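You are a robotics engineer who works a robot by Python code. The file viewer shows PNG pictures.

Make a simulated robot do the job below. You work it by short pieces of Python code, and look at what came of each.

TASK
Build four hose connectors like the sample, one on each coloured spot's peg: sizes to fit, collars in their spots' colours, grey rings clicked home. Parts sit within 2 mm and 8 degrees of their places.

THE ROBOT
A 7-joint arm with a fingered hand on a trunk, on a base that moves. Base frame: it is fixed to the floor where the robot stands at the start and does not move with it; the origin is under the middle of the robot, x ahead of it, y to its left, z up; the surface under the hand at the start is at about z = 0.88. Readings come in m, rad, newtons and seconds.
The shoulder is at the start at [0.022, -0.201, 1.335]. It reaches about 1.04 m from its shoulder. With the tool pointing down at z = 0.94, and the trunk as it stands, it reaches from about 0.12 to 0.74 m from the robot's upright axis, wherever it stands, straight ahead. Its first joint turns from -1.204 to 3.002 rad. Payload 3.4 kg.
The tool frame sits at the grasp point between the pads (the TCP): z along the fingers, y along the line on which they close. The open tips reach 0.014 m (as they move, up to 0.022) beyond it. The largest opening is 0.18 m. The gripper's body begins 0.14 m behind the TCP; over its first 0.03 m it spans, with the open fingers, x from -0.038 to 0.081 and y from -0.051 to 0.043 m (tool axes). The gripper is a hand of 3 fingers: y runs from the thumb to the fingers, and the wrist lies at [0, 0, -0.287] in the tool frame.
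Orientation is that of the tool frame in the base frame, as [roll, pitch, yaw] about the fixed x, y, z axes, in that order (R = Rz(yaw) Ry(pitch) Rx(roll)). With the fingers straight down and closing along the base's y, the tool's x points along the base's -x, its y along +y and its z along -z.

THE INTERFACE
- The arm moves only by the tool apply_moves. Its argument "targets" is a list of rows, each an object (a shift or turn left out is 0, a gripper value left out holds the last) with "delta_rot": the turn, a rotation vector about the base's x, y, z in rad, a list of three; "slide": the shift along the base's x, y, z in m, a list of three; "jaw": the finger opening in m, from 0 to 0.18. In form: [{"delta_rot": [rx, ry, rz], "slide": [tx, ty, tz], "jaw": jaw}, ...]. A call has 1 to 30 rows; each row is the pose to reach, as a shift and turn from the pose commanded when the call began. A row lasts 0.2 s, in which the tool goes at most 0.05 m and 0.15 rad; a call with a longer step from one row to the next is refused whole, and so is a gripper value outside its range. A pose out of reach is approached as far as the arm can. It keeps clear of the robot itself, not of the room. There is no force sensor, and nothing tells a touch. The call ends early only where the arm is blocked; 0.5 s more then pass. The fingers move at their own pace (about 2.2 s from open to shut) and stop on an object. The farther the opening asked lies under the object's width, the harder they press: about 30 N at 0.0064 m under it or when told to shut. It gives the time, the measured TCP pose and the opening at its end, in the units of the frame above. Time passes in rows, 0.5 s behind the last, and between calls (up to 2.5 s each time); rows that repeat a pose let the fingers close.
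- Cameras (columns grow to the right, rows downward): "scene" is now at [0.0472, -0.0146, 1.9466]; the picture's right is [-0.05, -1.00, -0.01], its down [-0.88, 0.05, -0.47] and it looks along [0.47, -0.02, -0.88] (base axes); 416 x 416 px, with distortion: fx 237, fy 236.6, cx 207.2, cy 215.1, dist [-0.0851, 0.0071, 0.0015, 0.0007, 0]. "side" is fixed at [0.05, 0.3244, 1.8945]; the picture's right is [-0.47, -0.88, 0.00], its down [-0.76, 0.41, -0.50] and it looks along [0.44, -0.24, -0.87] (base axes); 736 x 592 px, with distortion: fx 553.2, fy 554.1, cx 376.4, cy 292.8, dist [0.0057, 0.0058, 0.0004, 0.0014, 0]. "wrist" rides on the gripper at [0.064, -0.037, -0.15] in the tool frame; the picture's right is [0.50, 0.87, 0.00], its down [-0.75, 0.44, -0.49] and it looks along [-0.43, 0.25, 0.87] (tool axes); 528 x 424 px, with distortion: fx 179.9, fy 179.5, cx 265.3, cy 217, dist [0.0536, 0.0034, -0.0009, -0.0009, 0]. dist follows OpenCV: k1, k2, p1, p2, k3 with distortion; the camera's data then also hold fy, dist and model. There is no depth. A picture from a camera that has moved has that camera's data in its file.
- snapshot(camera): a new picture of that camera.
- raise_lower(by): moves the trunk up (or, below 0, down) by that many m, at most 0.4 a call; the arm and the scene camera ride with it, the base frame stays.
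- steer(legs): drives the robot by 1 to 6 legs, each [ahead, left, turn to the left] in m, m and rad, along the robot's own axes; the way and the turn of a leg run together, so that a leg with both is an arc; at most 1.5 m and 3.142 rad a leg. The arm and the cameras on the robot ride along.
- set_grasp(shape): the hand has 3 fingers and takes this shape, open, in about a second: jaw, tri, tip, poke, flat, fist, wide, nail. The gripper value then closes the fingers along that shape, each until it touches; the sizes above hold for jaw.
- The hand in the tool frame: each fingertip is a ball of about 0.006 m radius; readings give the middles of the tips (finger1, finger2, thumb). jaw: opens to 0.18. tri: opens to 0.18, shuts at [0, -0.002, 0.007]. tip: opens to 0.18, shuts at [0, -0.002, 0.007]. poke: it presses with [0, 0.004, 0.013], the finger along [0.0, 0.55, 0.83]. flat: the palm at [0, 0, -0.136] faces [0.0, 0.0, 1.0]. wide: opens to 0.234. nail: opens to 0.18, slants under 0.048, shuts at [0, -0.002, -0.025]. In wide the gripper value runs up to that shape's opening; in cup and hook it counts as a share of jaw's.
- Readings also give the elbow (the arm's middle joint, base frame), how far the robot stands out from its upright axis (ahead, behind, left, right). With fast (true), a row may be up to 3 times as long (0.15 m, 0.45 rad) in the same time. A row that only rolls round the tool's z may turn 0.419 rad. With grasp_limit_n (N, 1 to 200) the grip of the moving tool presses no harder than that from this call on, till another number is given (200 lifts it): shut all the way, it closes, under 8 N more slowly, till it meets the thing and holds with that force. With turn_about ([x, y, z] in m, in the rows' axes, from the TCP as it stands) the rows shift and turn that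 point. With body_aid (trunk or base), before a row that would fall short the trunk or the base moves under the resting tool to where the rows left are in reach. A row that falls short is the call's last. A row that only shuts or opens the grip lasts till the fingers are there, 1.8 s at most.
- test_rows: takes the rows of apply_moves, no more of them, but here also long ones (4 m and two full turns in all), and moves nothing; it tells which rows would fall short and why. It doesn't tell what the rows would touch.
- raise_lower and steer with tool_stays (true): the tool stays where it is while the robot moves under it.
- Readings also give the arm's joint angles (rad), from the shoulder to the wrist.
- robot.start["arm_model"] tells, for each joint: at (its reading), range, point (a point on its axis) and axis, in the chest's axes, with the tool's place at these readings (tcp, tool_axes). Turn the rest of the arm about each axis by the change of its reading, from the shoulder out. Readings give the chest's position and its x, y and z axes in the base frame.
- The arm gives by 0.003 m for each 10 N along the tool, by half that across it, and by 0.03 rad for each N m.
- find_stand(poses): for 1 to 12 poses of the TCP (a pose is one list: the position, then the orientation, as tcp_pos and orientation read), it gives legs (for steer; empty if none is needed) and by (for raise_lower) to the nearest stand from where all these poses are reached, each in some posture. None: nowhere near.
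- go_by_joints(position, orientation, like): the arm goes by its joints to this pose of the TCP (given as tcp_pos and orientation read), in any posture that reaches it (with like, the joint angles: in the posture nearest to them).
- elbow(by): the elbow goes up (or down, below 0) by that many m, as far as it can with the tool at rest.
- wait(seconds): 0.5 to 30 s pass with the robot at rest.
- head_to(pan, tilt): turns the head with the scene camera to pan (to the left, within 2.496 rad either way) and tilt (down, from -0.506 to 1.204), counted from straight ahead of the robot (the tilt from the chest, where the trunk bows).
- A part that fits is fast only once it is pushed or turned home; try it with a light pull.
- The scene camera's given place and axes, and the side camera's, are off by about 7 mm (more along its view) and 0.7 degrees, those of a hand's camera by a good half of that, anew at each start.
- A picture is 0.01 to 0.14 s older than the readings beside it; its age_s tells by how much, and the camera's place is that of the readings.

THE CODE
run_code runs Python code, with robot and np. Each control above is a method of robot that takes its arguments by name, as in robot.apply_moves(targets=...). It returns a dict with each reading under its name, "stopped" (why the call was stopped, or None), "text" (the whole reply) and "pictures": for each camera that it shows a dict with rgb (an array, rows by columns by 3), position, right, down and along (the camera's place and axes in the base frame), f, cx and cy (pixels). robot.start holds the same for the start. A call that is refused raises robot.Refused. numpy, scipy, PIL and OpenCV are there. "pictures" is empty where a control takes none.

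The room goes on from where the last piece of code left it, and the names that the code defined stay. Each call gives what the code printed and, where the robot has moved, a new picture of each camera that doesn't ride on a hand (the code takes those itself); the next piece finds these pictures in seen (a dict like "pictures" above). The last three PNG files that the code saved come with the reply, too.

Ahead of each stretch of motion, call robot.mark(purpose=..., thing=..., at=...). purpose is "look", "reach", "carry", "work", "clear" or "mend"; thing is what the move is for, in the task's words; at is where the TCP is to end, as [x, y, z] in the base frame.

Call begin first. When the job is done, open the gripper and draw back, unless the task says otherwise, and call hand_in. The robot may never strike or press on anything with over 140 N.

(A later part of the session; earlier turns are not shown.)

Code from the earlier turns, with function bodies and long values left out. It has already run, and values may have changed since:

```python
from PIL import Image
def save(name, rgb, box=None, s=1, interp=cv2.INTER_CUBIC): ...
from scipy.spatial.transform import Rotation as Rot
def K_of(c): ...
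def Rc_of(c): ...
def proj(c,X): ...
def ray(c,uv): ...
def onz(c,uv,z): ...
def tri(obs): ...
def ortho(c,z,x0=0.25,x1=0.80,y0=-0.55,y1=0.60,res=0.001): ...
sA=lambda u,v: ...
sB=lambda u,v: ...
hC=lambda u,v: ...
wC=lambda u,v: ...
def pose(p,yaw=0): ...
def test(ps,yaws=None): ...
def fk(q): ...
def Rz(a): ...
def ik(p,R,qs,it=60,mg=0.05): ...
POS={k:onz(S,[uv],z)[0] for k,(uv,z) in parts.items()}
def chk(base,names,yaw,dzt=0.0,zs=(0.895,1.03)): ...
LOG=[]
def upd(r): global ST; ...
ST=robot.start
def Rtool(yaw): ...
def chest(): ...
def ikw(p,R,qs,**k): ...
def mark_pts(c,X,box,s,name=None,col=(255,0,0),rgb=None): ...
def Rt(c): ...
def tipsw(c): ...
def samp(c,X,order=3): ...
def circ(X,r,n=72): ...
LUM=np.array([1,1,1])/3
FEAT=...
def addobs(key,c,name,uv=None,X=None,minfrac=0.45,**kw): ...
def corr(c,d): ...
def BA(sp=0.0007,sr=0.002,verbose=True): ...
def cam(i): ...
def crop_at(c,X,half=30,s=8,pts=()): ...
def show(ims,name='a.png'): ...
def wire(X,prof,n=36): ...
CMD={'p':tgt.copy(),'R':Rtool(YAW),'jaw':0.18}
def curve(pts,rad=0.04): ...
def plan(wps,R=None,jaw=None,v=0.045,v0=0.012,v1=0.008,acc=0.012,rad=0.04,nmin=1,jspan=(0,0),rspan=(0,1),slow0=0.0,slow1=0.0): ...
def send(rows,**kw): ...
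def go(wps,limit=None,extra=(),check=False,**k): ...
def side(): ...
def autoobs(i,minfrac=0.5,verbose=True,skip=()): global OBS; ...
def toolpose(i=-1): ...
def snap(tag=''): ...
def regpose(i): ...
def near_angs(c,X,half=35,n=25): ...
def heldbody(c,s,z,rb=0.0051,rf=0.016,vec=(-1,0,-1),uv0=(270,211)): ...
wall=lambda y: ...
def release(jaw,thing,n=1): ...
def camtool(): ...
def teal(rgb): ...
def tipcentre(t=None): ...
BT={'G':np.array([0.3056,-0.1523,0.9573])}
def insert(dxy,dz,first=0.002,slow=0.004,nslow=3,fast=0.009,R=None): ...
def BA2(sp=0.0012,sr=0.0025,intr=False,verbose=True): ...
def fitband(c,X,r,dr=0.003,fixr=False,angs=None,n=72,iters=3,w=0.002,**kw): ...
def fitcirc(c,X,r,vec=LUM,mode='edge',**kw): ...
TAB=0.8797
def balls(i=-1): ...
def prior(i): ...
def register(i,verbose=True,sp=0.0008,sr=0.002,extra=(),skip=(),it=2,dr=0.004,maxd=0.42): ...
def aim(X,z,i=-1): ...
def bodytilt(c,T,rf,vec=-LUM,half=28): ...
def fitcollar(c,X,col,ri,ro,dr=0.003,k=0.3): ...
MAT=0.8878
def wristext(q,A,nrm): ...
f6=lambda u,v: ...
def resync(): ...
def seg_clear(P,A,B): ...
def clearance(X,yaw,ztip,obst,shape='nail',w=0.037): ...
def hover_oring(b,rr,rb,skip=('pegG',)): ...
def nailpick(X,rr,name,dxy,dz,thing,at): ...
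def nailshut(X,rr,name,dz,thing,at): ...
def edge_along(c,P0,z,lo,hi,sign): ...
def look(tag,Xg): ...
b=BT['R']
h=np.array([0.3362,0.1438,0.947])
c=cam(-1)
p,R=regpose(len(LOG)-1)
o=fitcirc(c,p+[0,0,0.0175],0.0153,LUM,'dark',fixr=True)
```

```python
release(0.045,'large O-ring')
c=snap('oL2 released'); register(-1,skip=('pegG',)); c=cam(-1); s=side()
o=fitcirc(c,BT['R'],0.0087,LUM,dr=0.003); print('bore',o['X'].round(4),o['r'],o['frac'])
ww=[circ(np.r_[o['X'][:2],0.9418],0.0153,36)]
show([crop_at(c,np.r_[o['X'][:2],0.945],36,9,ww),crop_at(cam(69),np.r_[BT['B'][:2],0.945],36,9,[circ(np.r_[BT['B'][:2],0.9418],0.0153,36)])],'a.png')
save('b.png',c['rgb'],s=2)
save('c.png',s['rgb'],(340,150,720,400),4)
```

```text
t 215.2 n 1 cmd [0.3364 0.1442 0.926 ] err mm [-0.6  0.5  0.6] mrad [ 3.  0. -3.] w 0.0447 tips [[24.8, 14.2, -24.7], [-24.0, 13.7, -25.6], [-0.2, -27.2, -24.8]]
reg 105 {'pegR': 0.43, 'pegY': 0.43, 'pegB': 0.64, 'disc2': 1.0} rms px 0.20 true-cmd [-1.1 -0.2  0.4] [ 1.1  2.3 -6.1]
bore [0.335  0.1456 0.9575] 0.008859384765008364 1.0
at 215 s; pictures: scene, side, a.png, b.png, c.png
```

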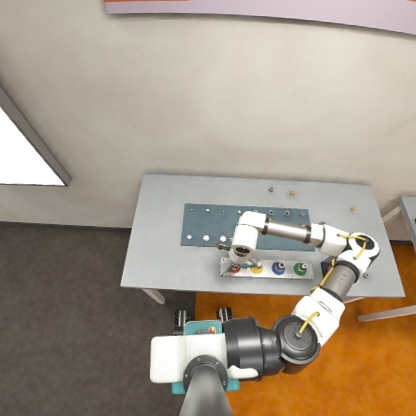

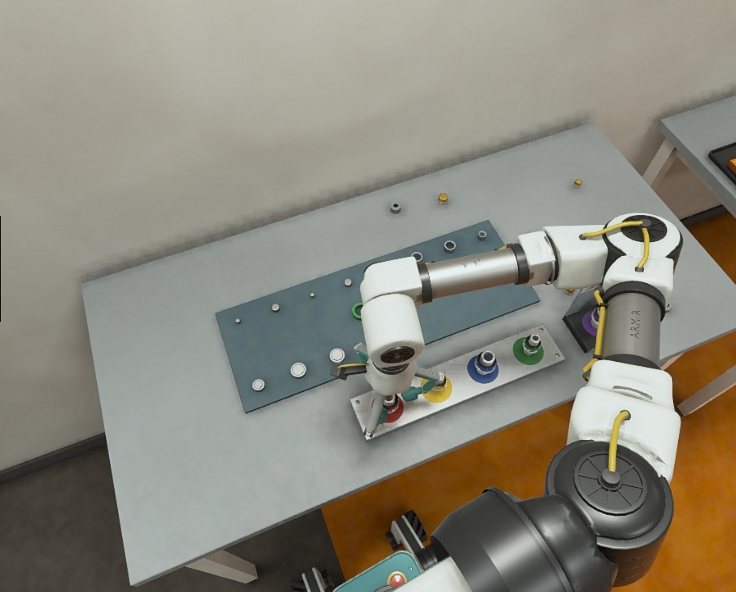

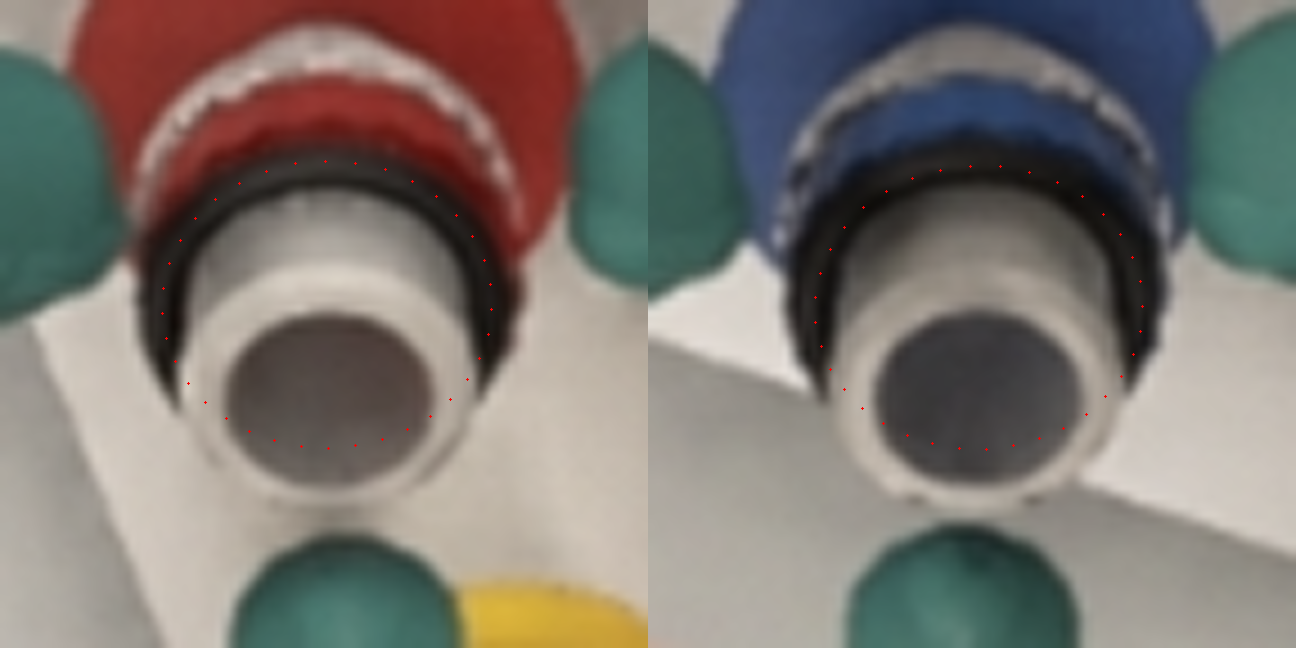

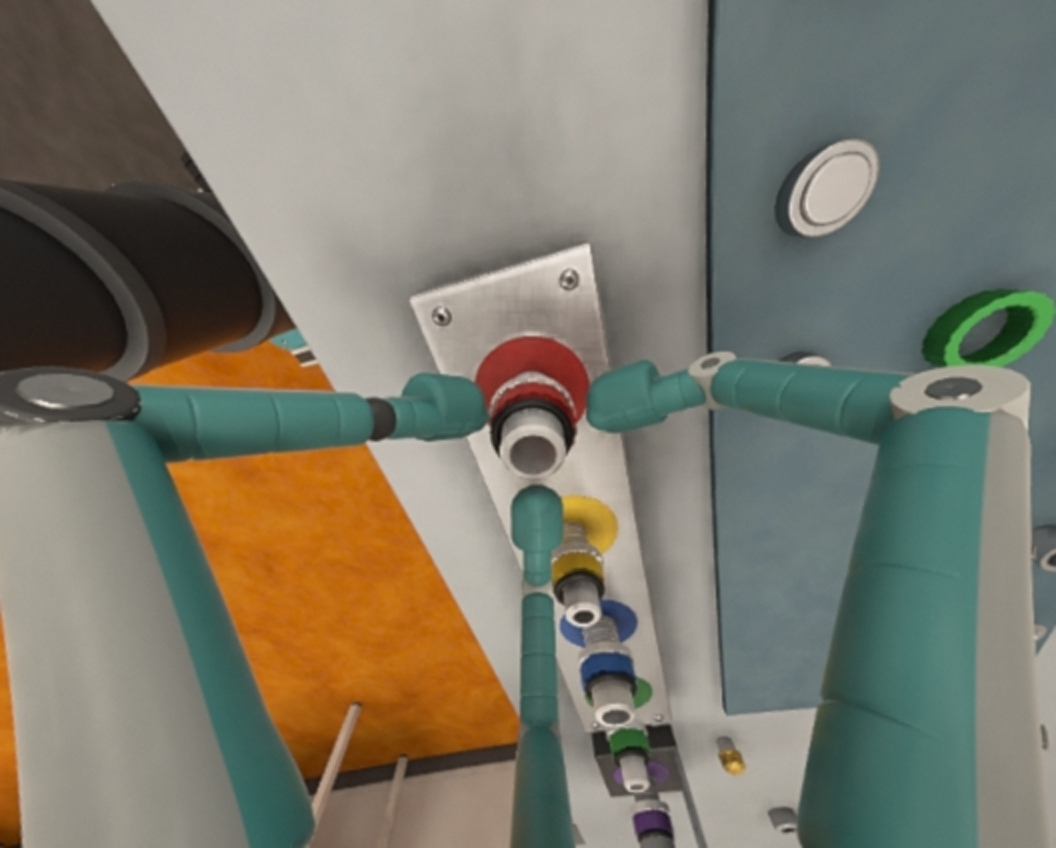

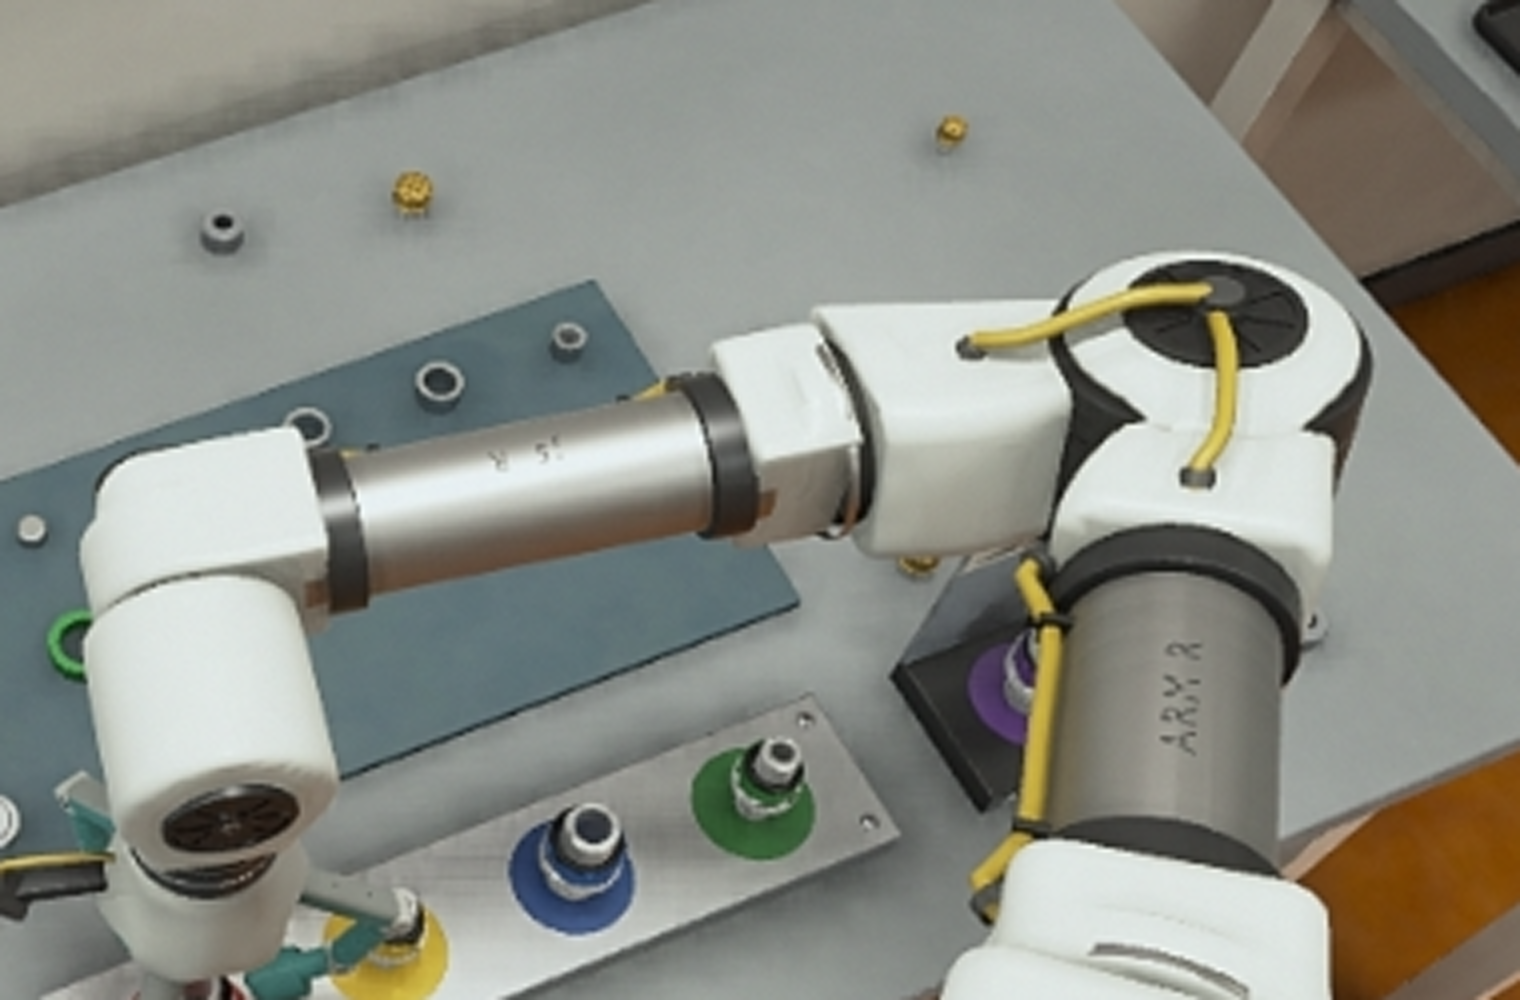

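```python
BT['R']=np.array([0.3349,0.1456,0.9575])
print(POS); 
REM={'gS1':(0.743,-0.099),'gS2':(0.256,-0.460),'gL1':(0.524,-0.322),'gL2':(0.422,-0.514),'fL1':(0.708,-0.205),'fL2':(0.380,-0.312),'fS1':(0.598,-0.505),'fS2':(0.511,-0.159),'smp':(0.289,-0.306)}
for k,(x,y) in REM.items():
    Xk=np.array([x,y,0.895 if k!='smp' else 0.95]); L=[]
    for i in range(len(LOG)):
        c=cam(i); d=Xk-c['position']; D=np.linalg.norm(d)
        if d@c['along']/D<0.35: continue
        u,v=proj(c,Xk)[0]
        if 5<u<523 and 5<v<419: L.append((round(D,3),i,int(u),int(v)))
    print(k,sorted(L)[:14])
```

```text
{'bodyL1': array([0.62749209, 0.47959993, 0.942     ]), 'bodyS1': array([0.52149908, 0.45055545, 0.938     ]), 'bodyS2': array([0.334468  , 0.30769251, 0.938     ]), 'bodyL2': array([0.60765869, 0.15943355, 0.945     ]), 'colY': array([0.82314653, 0.42233009, 0.8895    ]), 'colG': array([0.71414015, 0.07645429, 0.892     ]), 'colB': array([0.56389452, 0.24237032, 0.896     ]), 'colR': array([0.53127176, 0.17581627, 0.8976    ]), 'colGL': array([0.54055499, 0.09760138, 0.893     ]), 'colRS': array([ 0.52573222, -0.06379214,  0.897     ]), 'oL1': array([ 0.71671602, -0.01198299,  0.882     ]), 'oL2': array([0.40376166, 0.15749358, 0.882     ]), 'oS1': array([0.30161155, 0.13927148, 0.898     ]), 'oS2': array([0.28337846, 0.04199713, 0.898     ]), 'gS1': array([ 0.7405456, -0.0959002,  0.9      ]), 'gL1': array([ 0.52159438, -0.3193588 ,  0.9       ]), 'gL2': array([ 0.42018631, -0.51059095,  0.9       ]), 'gS2': array([ 0.25391587, -0.45654253,  0.9       ]), 'fL1': array([ 0.70639484, -0.20154176,  0.905     ]), 'fS1': array([ 0.59634119, -0.5019612 ,  0.905     ]), 'fS2': array([ 0.50872254, -0.15596366,  0.908     ]), 'fL2': array([ 0.3784356, -0.3088438,  0.905    ]), 'pegR':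 array([0.33483827, 0.14872441, 0.896     ]), 'pegY': array([0.3240972 , 0.04907954, 0.896     ]), 'pegB': array([ 0.31396602, -0.05023664,  0.896     ]), 'pegG': array([ 0.30402886, -0.14990088,  0.896     ])}
gS1 [(np.float64(0.163), 64, 385, 234), (np.float64(0.165), 65, 385, 236), (np.float64(0.166), 63, 379, 230), (np.float64(0.179), 66, 369, 220), (np.float64(0.228), 14, 505, 156), (np.float64(0.229), 13, 505, 156), (np.float64(0.236), 15, 482, 152), (np.float64(0.248), 12, 467, 147), (np.float64(0.52), 1, 202, 251), (np.float64(0.622), 0, 303, 292)]
gS2 [(np.float64(0.397), 26, 464, 296), (np.float64(0.397), 27, 464, 296), (np.float64(0.399), 16, 515, 194), (np.float64(0.4), 0, 297, 11), (np.float64(0.4), 7, 510, 191), (np.float64(0.401), 8, 515, 194), (np.float64(0.405), 25, 447, 281), (np.float64(0.488), 67, 518, 297), (np.float64(0.706), 104, 319, 411), (np.float64(0.706), 105, 319, 411), (np.float64(0.707), 81, 384, 395), (np.float64(0.707), 82, 384, 395), (np.float64(0.71), 103, 317, 399), (np.float64(0.716), 80, 377, 378)]
gL1 [(np.float64(0.42), 0, 279, 205), (np.float64(0.44), 63, 436, 396), (np.float64(0.44), 64, 441, 402), (np.float64(0.441), 65, 441, 403), (np.float64(0.446), 66, 426, 379), (np.float64(0.454), 1, 126, 121), (np.float64(0.575), 83, 412, 397), (np.float64(0.579), 78, 439, 394), (np.float64(0.579), 79, 440, 394), (np.float64(0.584), 82, 519, 337), (np.float64(0.585), 81, 518, 337), (np.float64(0.586), 77, 428, 378), (np.float64(0.589), 104, 441, 371), (np.float64(0.589), 105, 441, 371)]
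gL2 [(np.float64(0.387), 0, 218, 111), (np.float64(0.75), 81, 470, 391), (np.float64(0.75), 82, 470, 391), (np.float64(0.753), 104, 391, 413), (np.float64(0.753), 105, 391, 413), (np.float64(0.757), 103, 386, 401), (np.float64(0.759), 80, 457, 373), (np.float64(0.889), 85, 366, 411), (np.float64(0.889), 86, 366, 410)]
fL1 [(np.float64(0.255), 64, 474, 296), (np.float64(0.257), 63, 466, 291), (np.float64(0.257), 65, 473, 298), (np.float64(0.266), 66, 448, 276), (np.float64(0.505), 1, 166, 224), (np.float64(0.55), 0, 280, 273), (np.float64(0.663), 86, 498, 342), (np.float64(0.664), 85, 499, 342)]
fL2 [(np.float64(0.249), 17, 447, 90), (np.float64(0.249), 18, 447, 90), (np.float64(0.258), 10, 439, 90), (np.float64(0.258), 11, 439, 90), (np.float64(0.258), 26, 448, 179), (np.float64(0.258), 27, 448, 179), (np.float64(0.27), 9, 426, 91), (np.float64(0.271), 25, 428, 172), (np.float64(0.276), 16, 419, 94), (np.float64(0.277), 8, 418, 95), (np.float64(0.279), 7, 412, 93), (np.float64(0.343), 67, 509, 196), (np.float64(0.387), 51, 462, 171), (np.float64(0.399), 0, 322, 149)]
fS1 [(np.float64(0.439), 0, 192, 194), (np.float64(0.761), 77, 502, 407), (np.float64(0.779), 104, 478, 407), (np.float64(0.779), 105, 478, 407), (np.float64(0.783), 103, 468, 394), (np.float64(0.899), 85, 432, 405), (np.float64(0.899), 86, 432, 405)]
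fS2 [(np.float64(0.289), 51, 361, 70), (np.float64(0.345), 64, 325, 382), (np.float64(0.347), 63, 322, 377), (np.float64(0.347), 65, 324, 383), (np.float64(0.354), 66, 319, 362), (np.float64(0.389), 14, 460, 334), (np.float64(0.39), 13, 460, 333), (np.float64(0.393), 15, 449, 323), (np.float64(0.4), 12, 440, 310), (np.float64(0.402), 1, 215, 163), (np.float64(0.421), 83, 400, 352), (np.float64(0.427), 78, 393, 357), (np.float64(0.427), 79, 393, 357), (np.float64(0.436), 77, 384, 342)]
smp [(np.float64(0.224), 18, 449, 216), (np.float64(0.225), 17, 449, 216), (np.float64(0.23), 10, 445, 209), (np.float64(0.23), 11, 445, 209), (np.float64(0.234), 27, 414, 284), (np.float64(0.235), 26, 414, 284), (np.float64(0.24), 9, 431, 201), (np.float64(0.245), 25, 396, 265), (np.float64(0.246), 16, 420, 200), (np.float64(0.247), 8, 422, 200), (np.float64(0.248), 7, 415, 196), (np.float64(0.318), 68, 511, 311), (np.float64(0.318), 69, 511, 311), (np.float64(0.323), 67, 484, 290)]
at 215 s; pictures: none, as the robot has not moved
```

```python
def P3(k,z): return np.array([*REM[k],z])
r1=np.hstack([crop_at(cam(i),P3('gS1',0.89),22,9) for i in (63,66,14)]+[crop_at(cam('S'),P3('gS1',0.89),11,18)])
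r2=np.hstack([crop_at(cam(i),P3('fL1',0.89),22,9) for i in (63,66)]+[crop_at(cam(i),P3('fL2',0.89),22,9) for i in (26,10)])
Image.fromarray(np.vstack([r1,r2])).save('a.png')
r1=np.hstack([crop_at(cam(i),P3('smp',0.935),44,6) for i in (7,25,51)])
r2=np.hstack([crop_at(cam(0),P3('smp',0.935),22,12),crop_at(cam('S'),P3('smp',0.935),22,12),crop_at(cam(67),P3('smp',0.935),44,6)])
Image.fromarray(np.vstack([r1,r2])).save('b.png')
S0=cam('S')
r1=np.hstack([crop_at(S0,P3(k,0.89),11,18) for k in ('gS1','gS2','gL1','gL2')])
r2=np.hstack([crop_at(S0,P3(k,0.895),11,18) for k in ('fS1','fS2','fL1','fL2')])
Image.fromarray(np.vstack([r1,r2])).save('c.png')
```

```text
at 215 s; pictures: a.png, b.png, c.png
```

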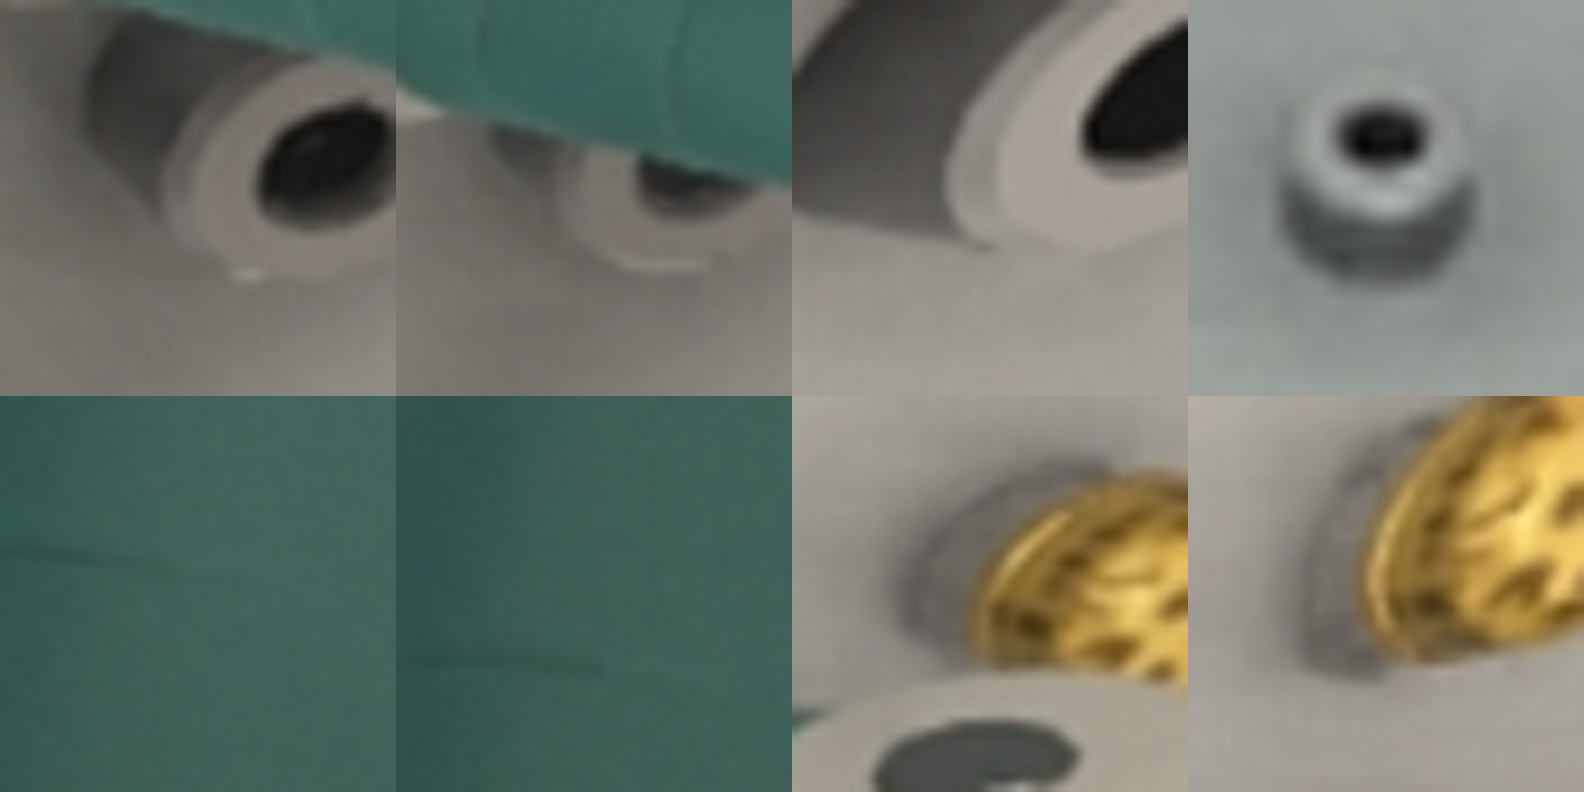

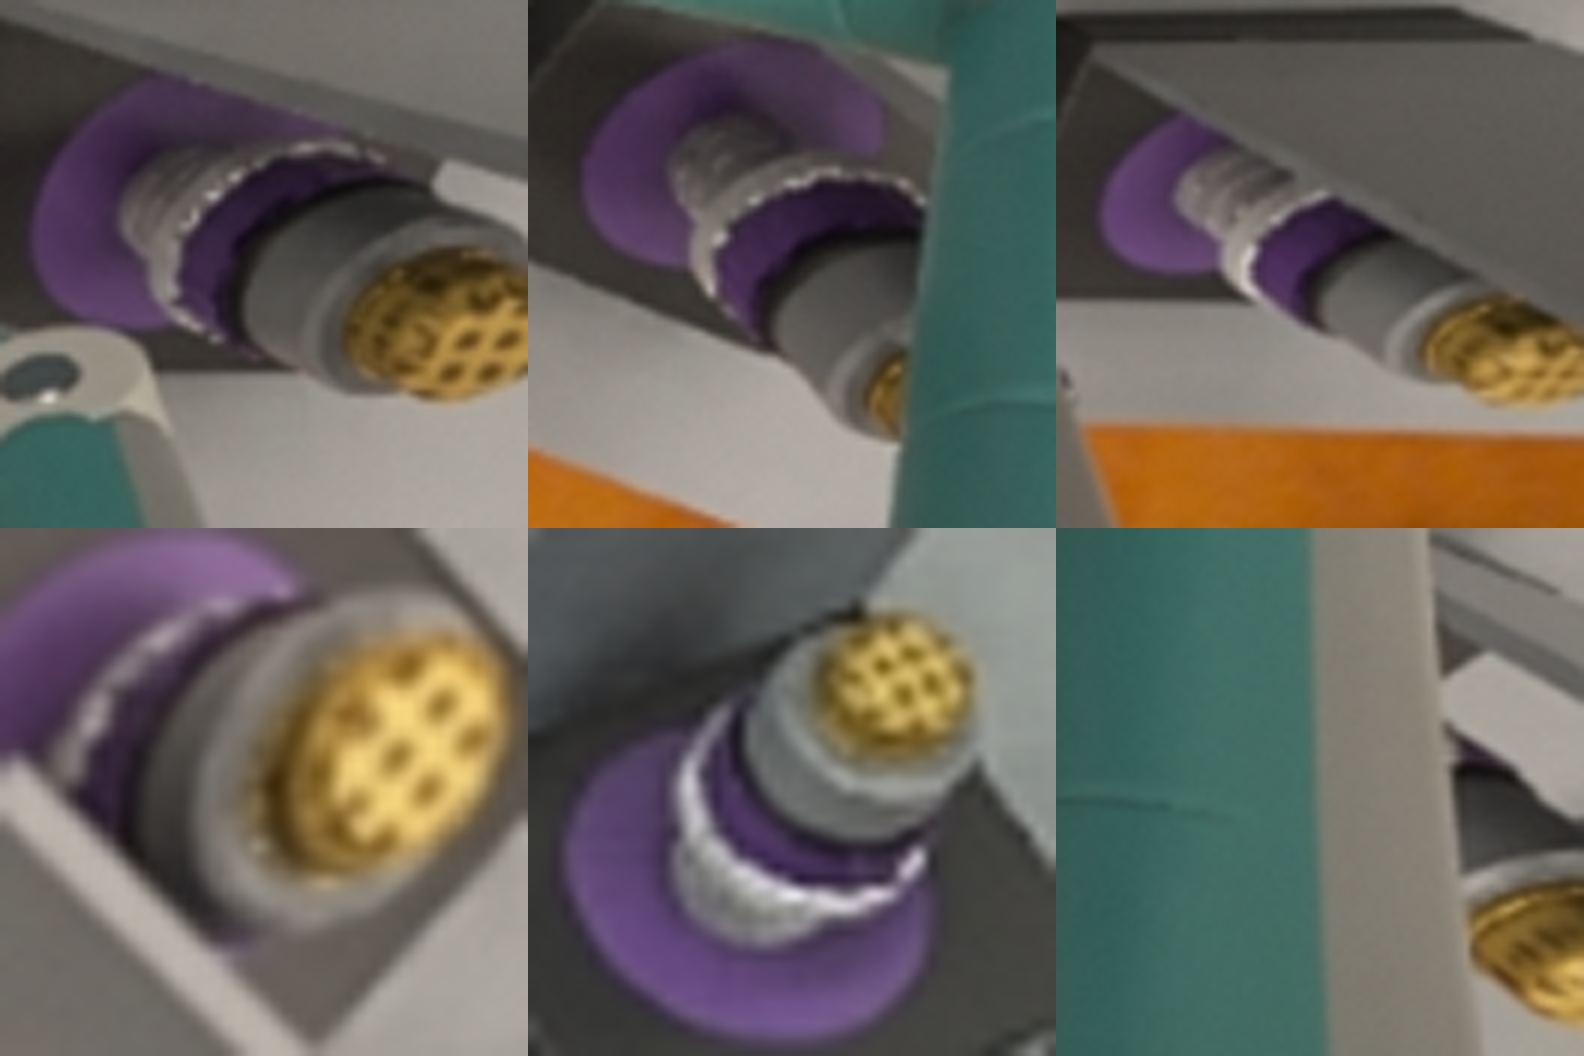

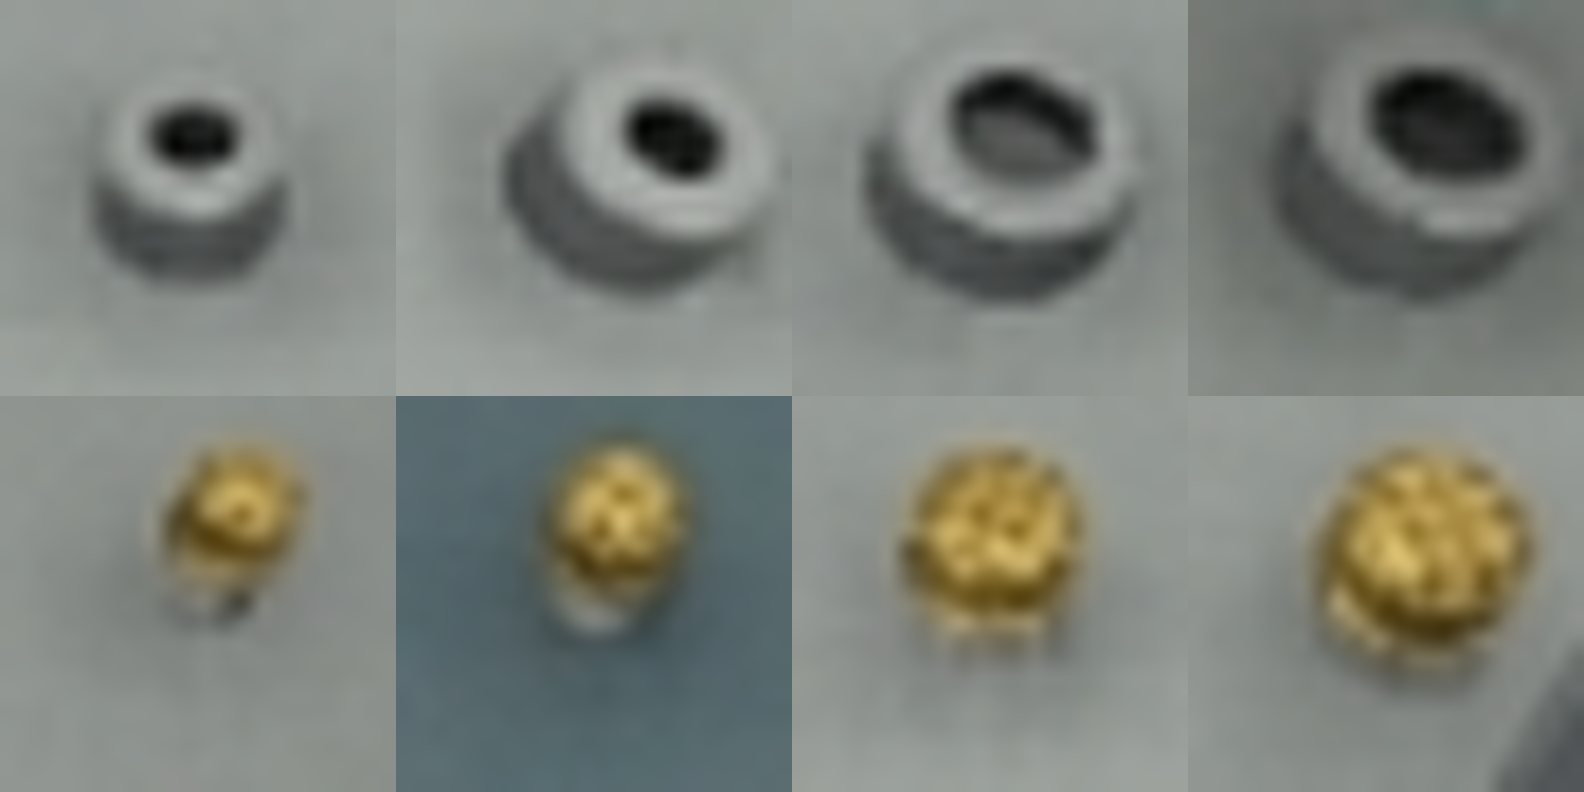

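```python
s=side(); S0=cam('S')
obs=[]
for nm,c in [('S',S0),('s',s)]+[(i,cam(i)) for i in (63,64,65,12,13,14,15)]:
    Xg=P3('gS1',0.899)
    o=fitcirc(c,Xg,0.0058,LUM,dr=0.005)
    if o: o=fitcirc(c,o['X'],0.0058,LUM,dr=0.003)
    if o:
        print(nm,o['X'].round(4),round(o['r'],4),round(o['frac'],2),o['uv'].round(1))
        if o['frac']>0.6: obs.append((c,o['uv']))
T,e=tri(obs); print(T,e)
prof=[(0,0.0058),(0,0.0105),(-0.003,0.0125),(TAB-T[2],0.0125)]
show([crop_at(cam(63),T-[0,0,.008],30,9,wire(T,prof)),crop_at(cam(14),T-[0,0,.008],45,6,wire(T,prof)),crop_at(S0,T-[0,0,.008],10,27,wire(T,prof))],'a.png')
```

```text
S [ 0.7472 -0.1002  0.899 ] 0.0052 1.0 [395.3 205.1]
s [ 0.7472 -0.1002  0.899 ] 0.0052 1.0 [395.3 205.1]
63 [ 0.7525 -0.0989  0.899 ] 0.0059 0.81 [390.9 223.3]
64 [ 0.7524 -0.0979  0.899 ] 0.006 0.78 [396.3 226.4]
65 [ 0.7543 -0.0986  0.899 ] 0.006 0.85 [397.9 226.7]
12 [ 0.7517 -0.0968  0.899 ] 0.0052 1.0 [475. 137.]
14 [ 0.7396 -0.0975  0.899 ] 0.0055 0.47 [507.3 163.1]
15 [ 0.7442 -0.0977  0.899 ] 0.0075 0.32 [487.5 152.3]
[ 0.75107611 -0.1027838   0.89383961] [array([ 0.1, -0.1]), array([ 0.1, -0.1]), array([-0.8, -0.6]), array([ 0.3, -0.6]), array([-2.2,  1.2]), array([ 1.6, -0.8])]
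at 215 s; pictures: a.png
```

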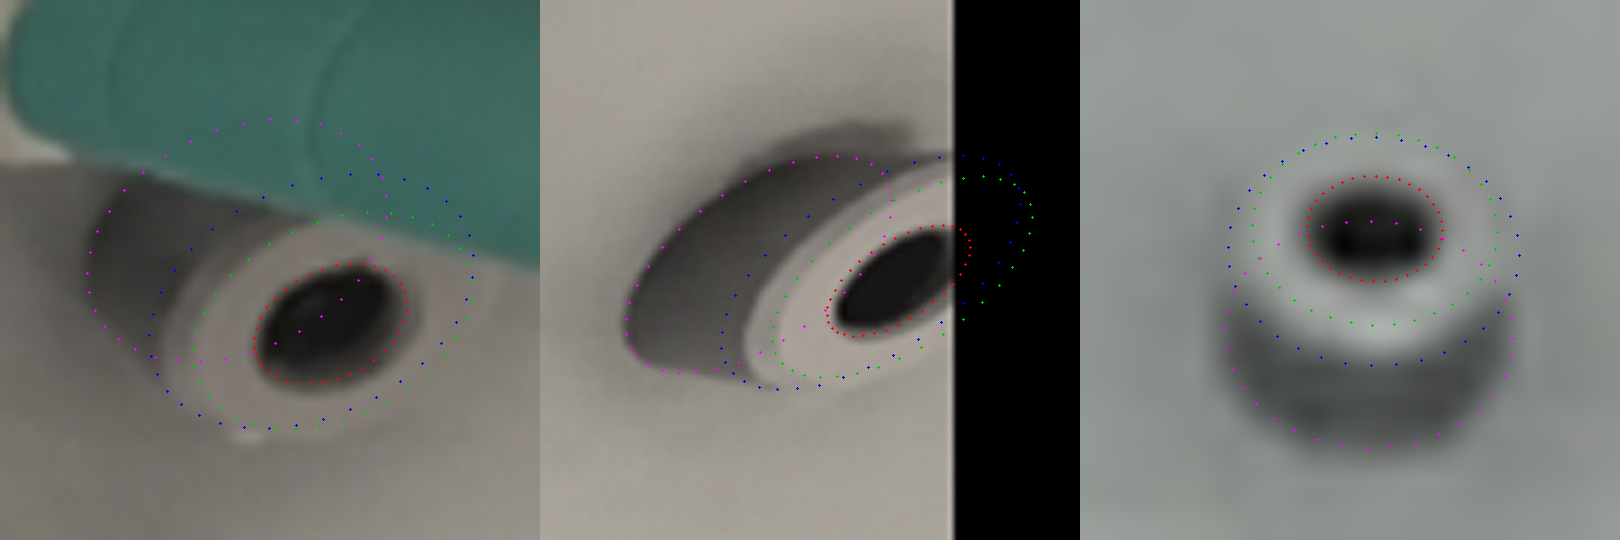

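```python
PUR=np.array([-1,2,-1.])  # rises outward from purple spot to dark plate?
print(FEAT['pegR'],FEAT['pegG'])
obs=[]
for nm,c in [('S',S0)]+[(i,cam(i)) for i in (0,7,8,9,10,16,17,25,26,51,104)]:
    o=fitcirc(c,np.array([0.291,-0.309,0.8994]),FEAT['pegR'][1],np.array([-1,1.2,-1]),dr=0.006,fixr=True)
    if o: o=fitcirc(c,o['X'],FEAT['pegR'][1],np.array([-1,1.2,-1]),dr=0.003,fixr=True)
    if o:
        print(nm,o['X'].round(4),round(o['r'],4),round(o['frac'],2),o['uv'].round(1))
        if o['frac']>0.3: obs.append((c,o['uv']))
T,e=tri(obs); print(T,np.round(e,1).tolist())
Ts=T.copy()
prof=[(0,FEAT['pegR'][1]),(0.9398-0.8994,0.017),(0.9438-0.8994,0.016),(0.9575-0.8994,0.016),(0.9595-0.8994,0.014),(0.970-0.8994,0.0105)]
show([crop_at(cam(7),T+[0,0,.045],55,6,wire(T,prof)),crop_at(cam(51),T+[0,0,.045],41,8,wire(T,prof))[:656,:500].repeat(1,0)[:656] if False else crop_at(cam(51),T+[0,0,.045],55,6,wire(T,prof))],'a.png')
show([crop_at(cam(0),T+[0,0,.045],33,10,wire(T,prof)),crop_at(S0,T+[0,0,.04],22,15,wire(T,prof))],'b.png')
```

```text
(array([0.33483827, 0.14872441, 0.896     ]), 0.03, (0, 0.5, 0.5), 'edge') (array([ 0.30402886, -0.14990088,  0.896     ]), 0.03, (0.5, 0, 0.5), 'edge')
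S [ 0.2901 -0.3125  0.8994] 0.03 0.79 [596.9 323. ]
0 [ 0.2901 -0.3112  0.8994] 0.03 0.39 [357.9 100.8]
7 [ 0.2905 -0.3115  0.8994] 0.03 0.42 [391.  179.8]
8 [ 0.2908 -0.3129  0.8994] 0.03 0.46 [396.8 182.7]
9 [ 0.2898 -0.3124  0.8994] 0.03 0.49 [402.3 184. ]
10 [ 0.291  -0.3127  0.8994] 0.03 0.58 [411.5 187.9]
16 [ 0.2905 -0.3126  0.8994] 0.03 0.33 [395.7 182. ]
17 [ 0.2905 -0.3131  0.8994] 0.03 0.42 [414.9 191.9]
25 [ 0.2901 -0.3132  0.8994] 0.03 0.65 [376.7 238.3]
26 [ 0.2903 -0.3128  0.8994] 0.03 0.58 [388.6 250.2]
51 [ 0.2901 -0.3129  0.8994] 0.03 0.44 [440.4 227.1]
104 [ 0.2891 -0.3161  0.8994] 0.03 0.56 [320.3 387. ]
[ 0.2905895  -0.31195625  0.9002886 ] [[-0.2, -0.3], [-0.3, 0.0], [0.9, 0.1], [-0.3, 0.4], [0.3, -0.4], [-0.3, 0.7], [-0.1, 0.3], [-0.5, 0.3], [-0.2, -0.1], [0.0, 0.1], [-0.1, 0.1], [0.4, -0.4]]
at 215 s; pictures: a.png, b.png
```

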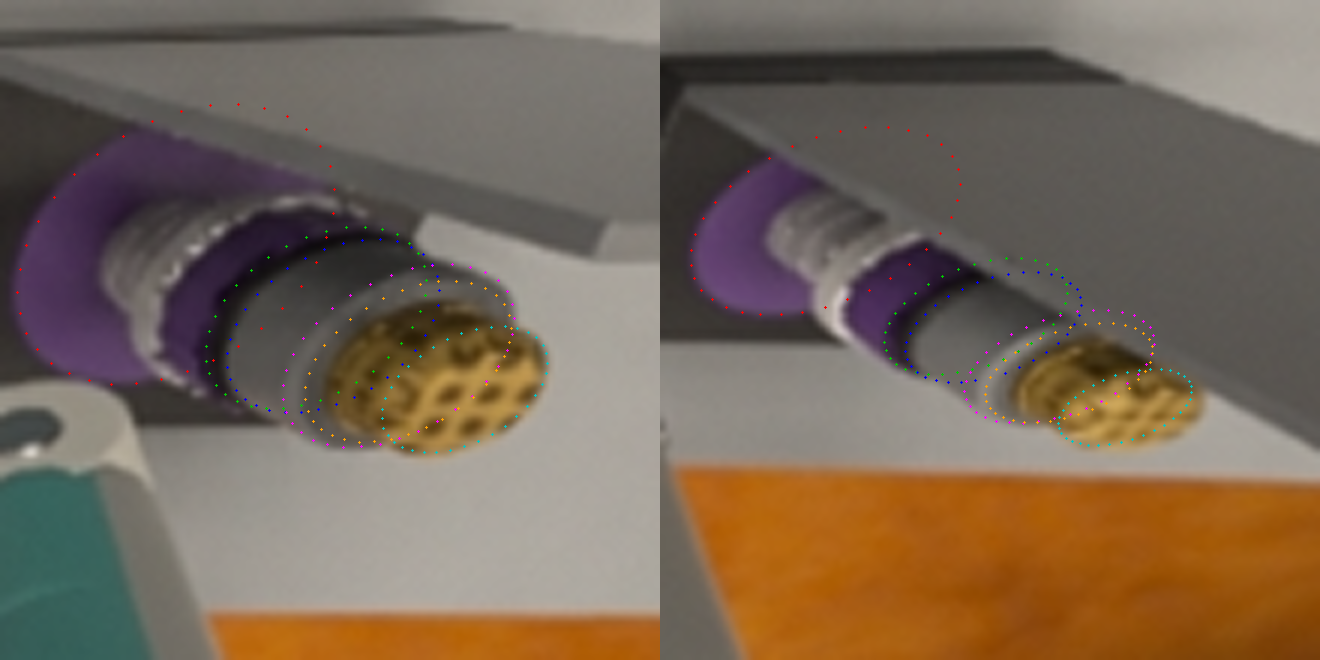

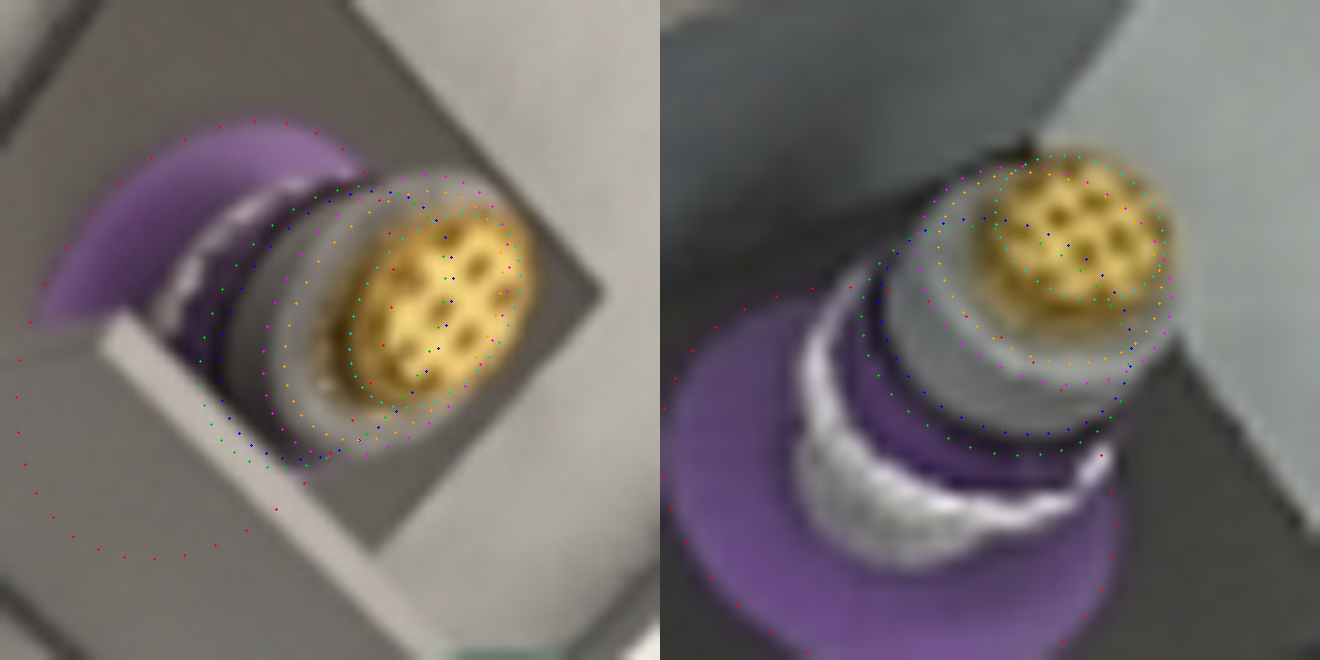

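```python
def brass(c,X,half=25):
    u,v=proj(c,X)[0]; u0=int(max(u-half,0)); v0=int(max(v-half,0))
    im=c['rgb'][v0:int(v+half),u0:int(u+half)].astype(float)
    m=(im[...,0]-im[...,2])/(im.sum(-1)+30)
    w=np.clip((m-0.08)/0.08,0,1)*(im[...,1]>0.62*im[...,0])
    if w.sum()<3: return None
    yy,xx=np.mgrid[:w.shape[0],:w.shape[1]]
    return np.array([(xx*w).sum()/w.sum()+u0,(yy*w).sum()/w.sum()+v0]),w.sum()
FP={}
for k,views in {'fL2':[0,7,8,9,10,17,51,67,104],'fS2':[1,51,63,64,66,12,14,77,78,83,0],'fL1':[0,1,85],'fS1':[0,77,104,103]}.items():
    obs=[]; 
    for nm,c in [('S',S0)]+[(i,cam(i)) for i in views]:
        b_=brass(c,P3(k,0.90),25 if nm!='S' else 10)
        if b_: obs.append((c,b_[0],nm,b_[1]))
    T,e=tri([(a,b) for a,b,_,_ in obs]); FP[k]=T
    print(k,T.round(4),[(o_[2],int(o_[3]),np.round(e_,1).tolist()) for o_,e_ in zip(obs,e)])
T=FP['fL2']; prof=[(0.005,0.0105),(-0.005,0.011),(TAB-T[2],0.008)]
r1=np.hstack([crop_at(cam(i),T-[0,0,.005],28,7,wire(T,prof)) for i in (7,10,51,67)])
T=FP['fS2']; prof=[(0.005,0.007),(-0.005,0.0075),(MAT-T[2],0.0045)]
r2=np.hstack([crop_at(cam(i),T-[0,0,.005],14,14,wire(T,prof)) for i in (51,63,14,77)])
Image.fromarray(np.vstack([r1,r2])).save('a.png')
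```

```text
fL2 [ 0.3846 -0.3181  0.8962] [('S', 96, [-0.3, 0.0]), (0, 128, [-0.2, 0.3]), (7, 718, [0.5, -0.3]), (8, 756, [-1.3, 1.6]), (9, 847, [-0.4, -0.2]), (10, 962, [0.3, 0.9]), (17, 1021, [0.6, 0.4]), (51, 393, [-1.1, 0.2]), (67, 462, [4.4, 0.4]), (104, 125, [-0.3, -1.1])]
fS2 [ 0.514  -0.1613  0.9059] [('S', 42, [-0.2, -0.3]), (1, 59, [-0.1, 0.3]), (51, 316, [-0.1, -0.2]), (63, 185, [-0.2, -0.1]), (64, 192, [0.1, 0.9]), (66, 152, [-0.4, 0.9]), (12, 139, [-1.4, -0.2]), (14, 257, [-0.2, 0.5]), (0, 39, [-1.2, -0.7])]
fL1 [ 0.7168 -0.2097  0.8972] [('S', 74, [-0.0, -0.1]), (0, 50, [-0.1, 0.0]), (1, 87, [0.1, 0.1]), (85, 186, [-0.4, -0.1])]
fS1 [ 0.607  -0.5159  0.8987] [('S', 38, [0.1, -0.3]), (0, 51, [-0.0, 0.3]), (77, 112, [-1.1, -0.6])]
at 215 s; pictures: a.png
```

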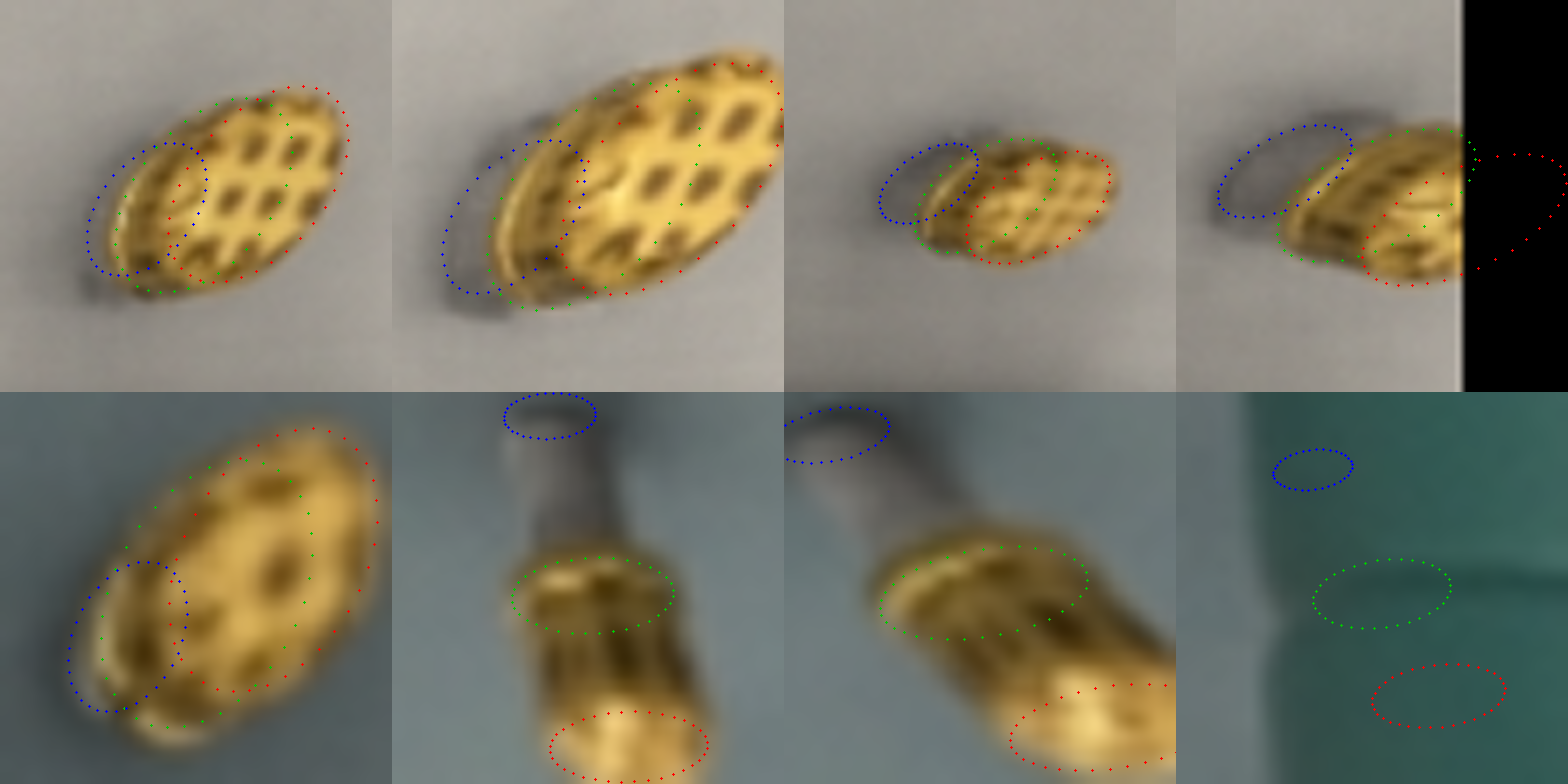

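```python
for k,rr in (('gS2',0.0055),('gL1',0.009),('gL2',0.009)):
    Xg=P3(k,0.895); o=fitcirc(S0,Xg+[0.004,-0.004,0],rr,LUM,dr=0.006); o=fitcirc(S0,o['X'],rr,LUM,dr=0.003); print(k,o['X'].round(4),round(o['r'],4),o['frac']); FP[k]=o['X']
    o=fitcirc(cam(0),o['X'],rr,LUM,dr=0.004)
    if o: print('   cam0',o['X'].round(4),round(o['r'],4),o['frac'])
FP['gS1']=np.array([0.751,-0.1025,0.895])
print([ (round(j['at'],2),np.round(j['range'],2).tolist()) for j in robot.start['arm_model']['joints']] if 'joints' in robot.start['arm_model'] else robot.start['arm_model'])
print(ST['joint angles'],ST['elbow'] if 'elbow' in ST else ST.keys())
def trow(P,yaw):
    rv=Rot.from_matrix(Rtool(np.radians(yaw))@CMD['R'].T).as_rotvec()
    return {'slide':list(map(float,np.array(P)-CMD['p'])),'delta_rot':list(map(float,rv))}
sh=np.array([-0.013,0.2896,0])
for k,yaw,pg in (('gL1',220,'R'),('gS1',245,'Y'),('gL2',220,'B'),('gS2',220,'G'),('fL2',205,'B'),('fS1',220,'G'),('fL1',235,'R'),('fS2',220,'Y')):
    P=FP[k]+sh; B_=BT[pg]+sh
    rows=[trow([0.336,0.144,1.05],220),trow([P[0],P[1],1.04],yaw),trow([P[0],P[1],0.895],yaw),trow([P[0],P[1],1.04],yaw),trow([B_[0],B_[1],1.04],yaw),trow([B_[0],B_[1],0.945],yaw)]
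    print(k,robot.test_rows(targets=rows)['text'])
```

```text
gS2 [ 0.2588 -0.4695  0.895 ] 0.0052 1.0
   cam0 [ 0.2598 -0.4691  0.895 ] 0.0056 0.8194444444444444
gL1 [ 0.5285 -0.3282  0.895 ] 0.0089 1.0
   cam0 [ 0.5288 -0.3281  0.895 ] 0.0092 1.0
gL2 [ 0.4262 -0.5222  0.895 ] 0.009 1.0
   cam0 [ 0.4266 -0.5219  0.895 ] 0.0089 1.0
{'at': [1.22941, 1.32872, -0.94684, 2.14012, 1.65283, -1.8586, -0.77423], 'range': [[-1.15192, 2.96706], [-0.40143, 2.56563], [-2.56563, 2.56563], [0.03491, 2.51327], [-2.86234, 2.86234], [-2.00713, 2.00713], [-3.00197, 3.00197]], 'point': [[0.0174, -0.1185, -0.0007], [0.0174, -0.1934, -0.0003], [0.0435, -0.3055, -0.0089], [0.1345, -0.5608, -0.0197], [0.2327, -0.5054, 0.0154], [0.4415, -0.3854, 0.0844], [0.442, -0.386, 0.0294]], 'axis': [[0.0, -1.0, 0.0057], [-0.333, -0.0053, -0.9429], [0.226, -0.9713, -0.0743], [-0.2646, -0.1346, 0.9549], [0.6678, 0.6888, 0.2821], [0.715, -0.699, 0.0138], [0.0087, -0.0109, -0.9999]], 'slides': [False, False, False, False, False, False, False], 'tcp': [0.444, -0.3886, -0.2028], 'tool_axes': [[-1.0, -0.0003, -0.0087], [-0.0002, 0.9999, -0.0109], [0.0087, -0.0109, -0.9999]]}
[1.246, 0.951, -1.545, 2.199, -1.878, 1.491, -1.004] [0.2574, -0.2074, 1.252]
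gL1 every row is in reach
fingertips at the last pose, as now bent (base frame): [[0.351, 0.441, 0.97], [0.313, 0.41, 0.97], [0.305, 0.457, 0.97]]
gS1 every row is in reach
fingertips at the last pose, as now bent (base frame): [[0.336, 0.353, 0.97], [0.315, 0.309, 0.97], [0.287, 0.348, 0.97]]
gL2 every row is in reach
fingertips at the last pose, as now bent (base frame): [[0.331, 0.242, 0.97], [0.293, 0.21, 0.97], [0.285, 0.258, 0.97]]
gS2 every row is in reach
fingertips at the last pose, as now bent (base frame): [[0.321, 0.143, 0.97], [0.284, 0.111, 0.97], [0.275, 0.159, 0.97]]
fL2 every row is in reach
fingertips at the last pose, as now bent (base frame): [[0.331, 0.234, 0.97], [0.287, 0.213, 0.97], [0.291, 0.262, 0.97]]
fS1 every row is in reach
fingertips at the last pose, as now bent (base frame): [[0.321, 0.143, 0.97], [0.284, 0.111, 0.97], [0.275, 0.159, 0.97]]
fL1 every row is in reach
fingertips at the last pose, as now bent (base frame): [[0.348, 0.448, 0.97], [0.32, 0.408, 0.97], [0.3, 0.452, 0.97]]
fS2 every row is in reach
fingertips at the last pose, as now bent (base frame): [[0.341, 0.341, 0.97], [0.303, 0.31, 0.97], [0.294, 0.358, 0.97]]
at 215 s; pictures: scene, side
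```

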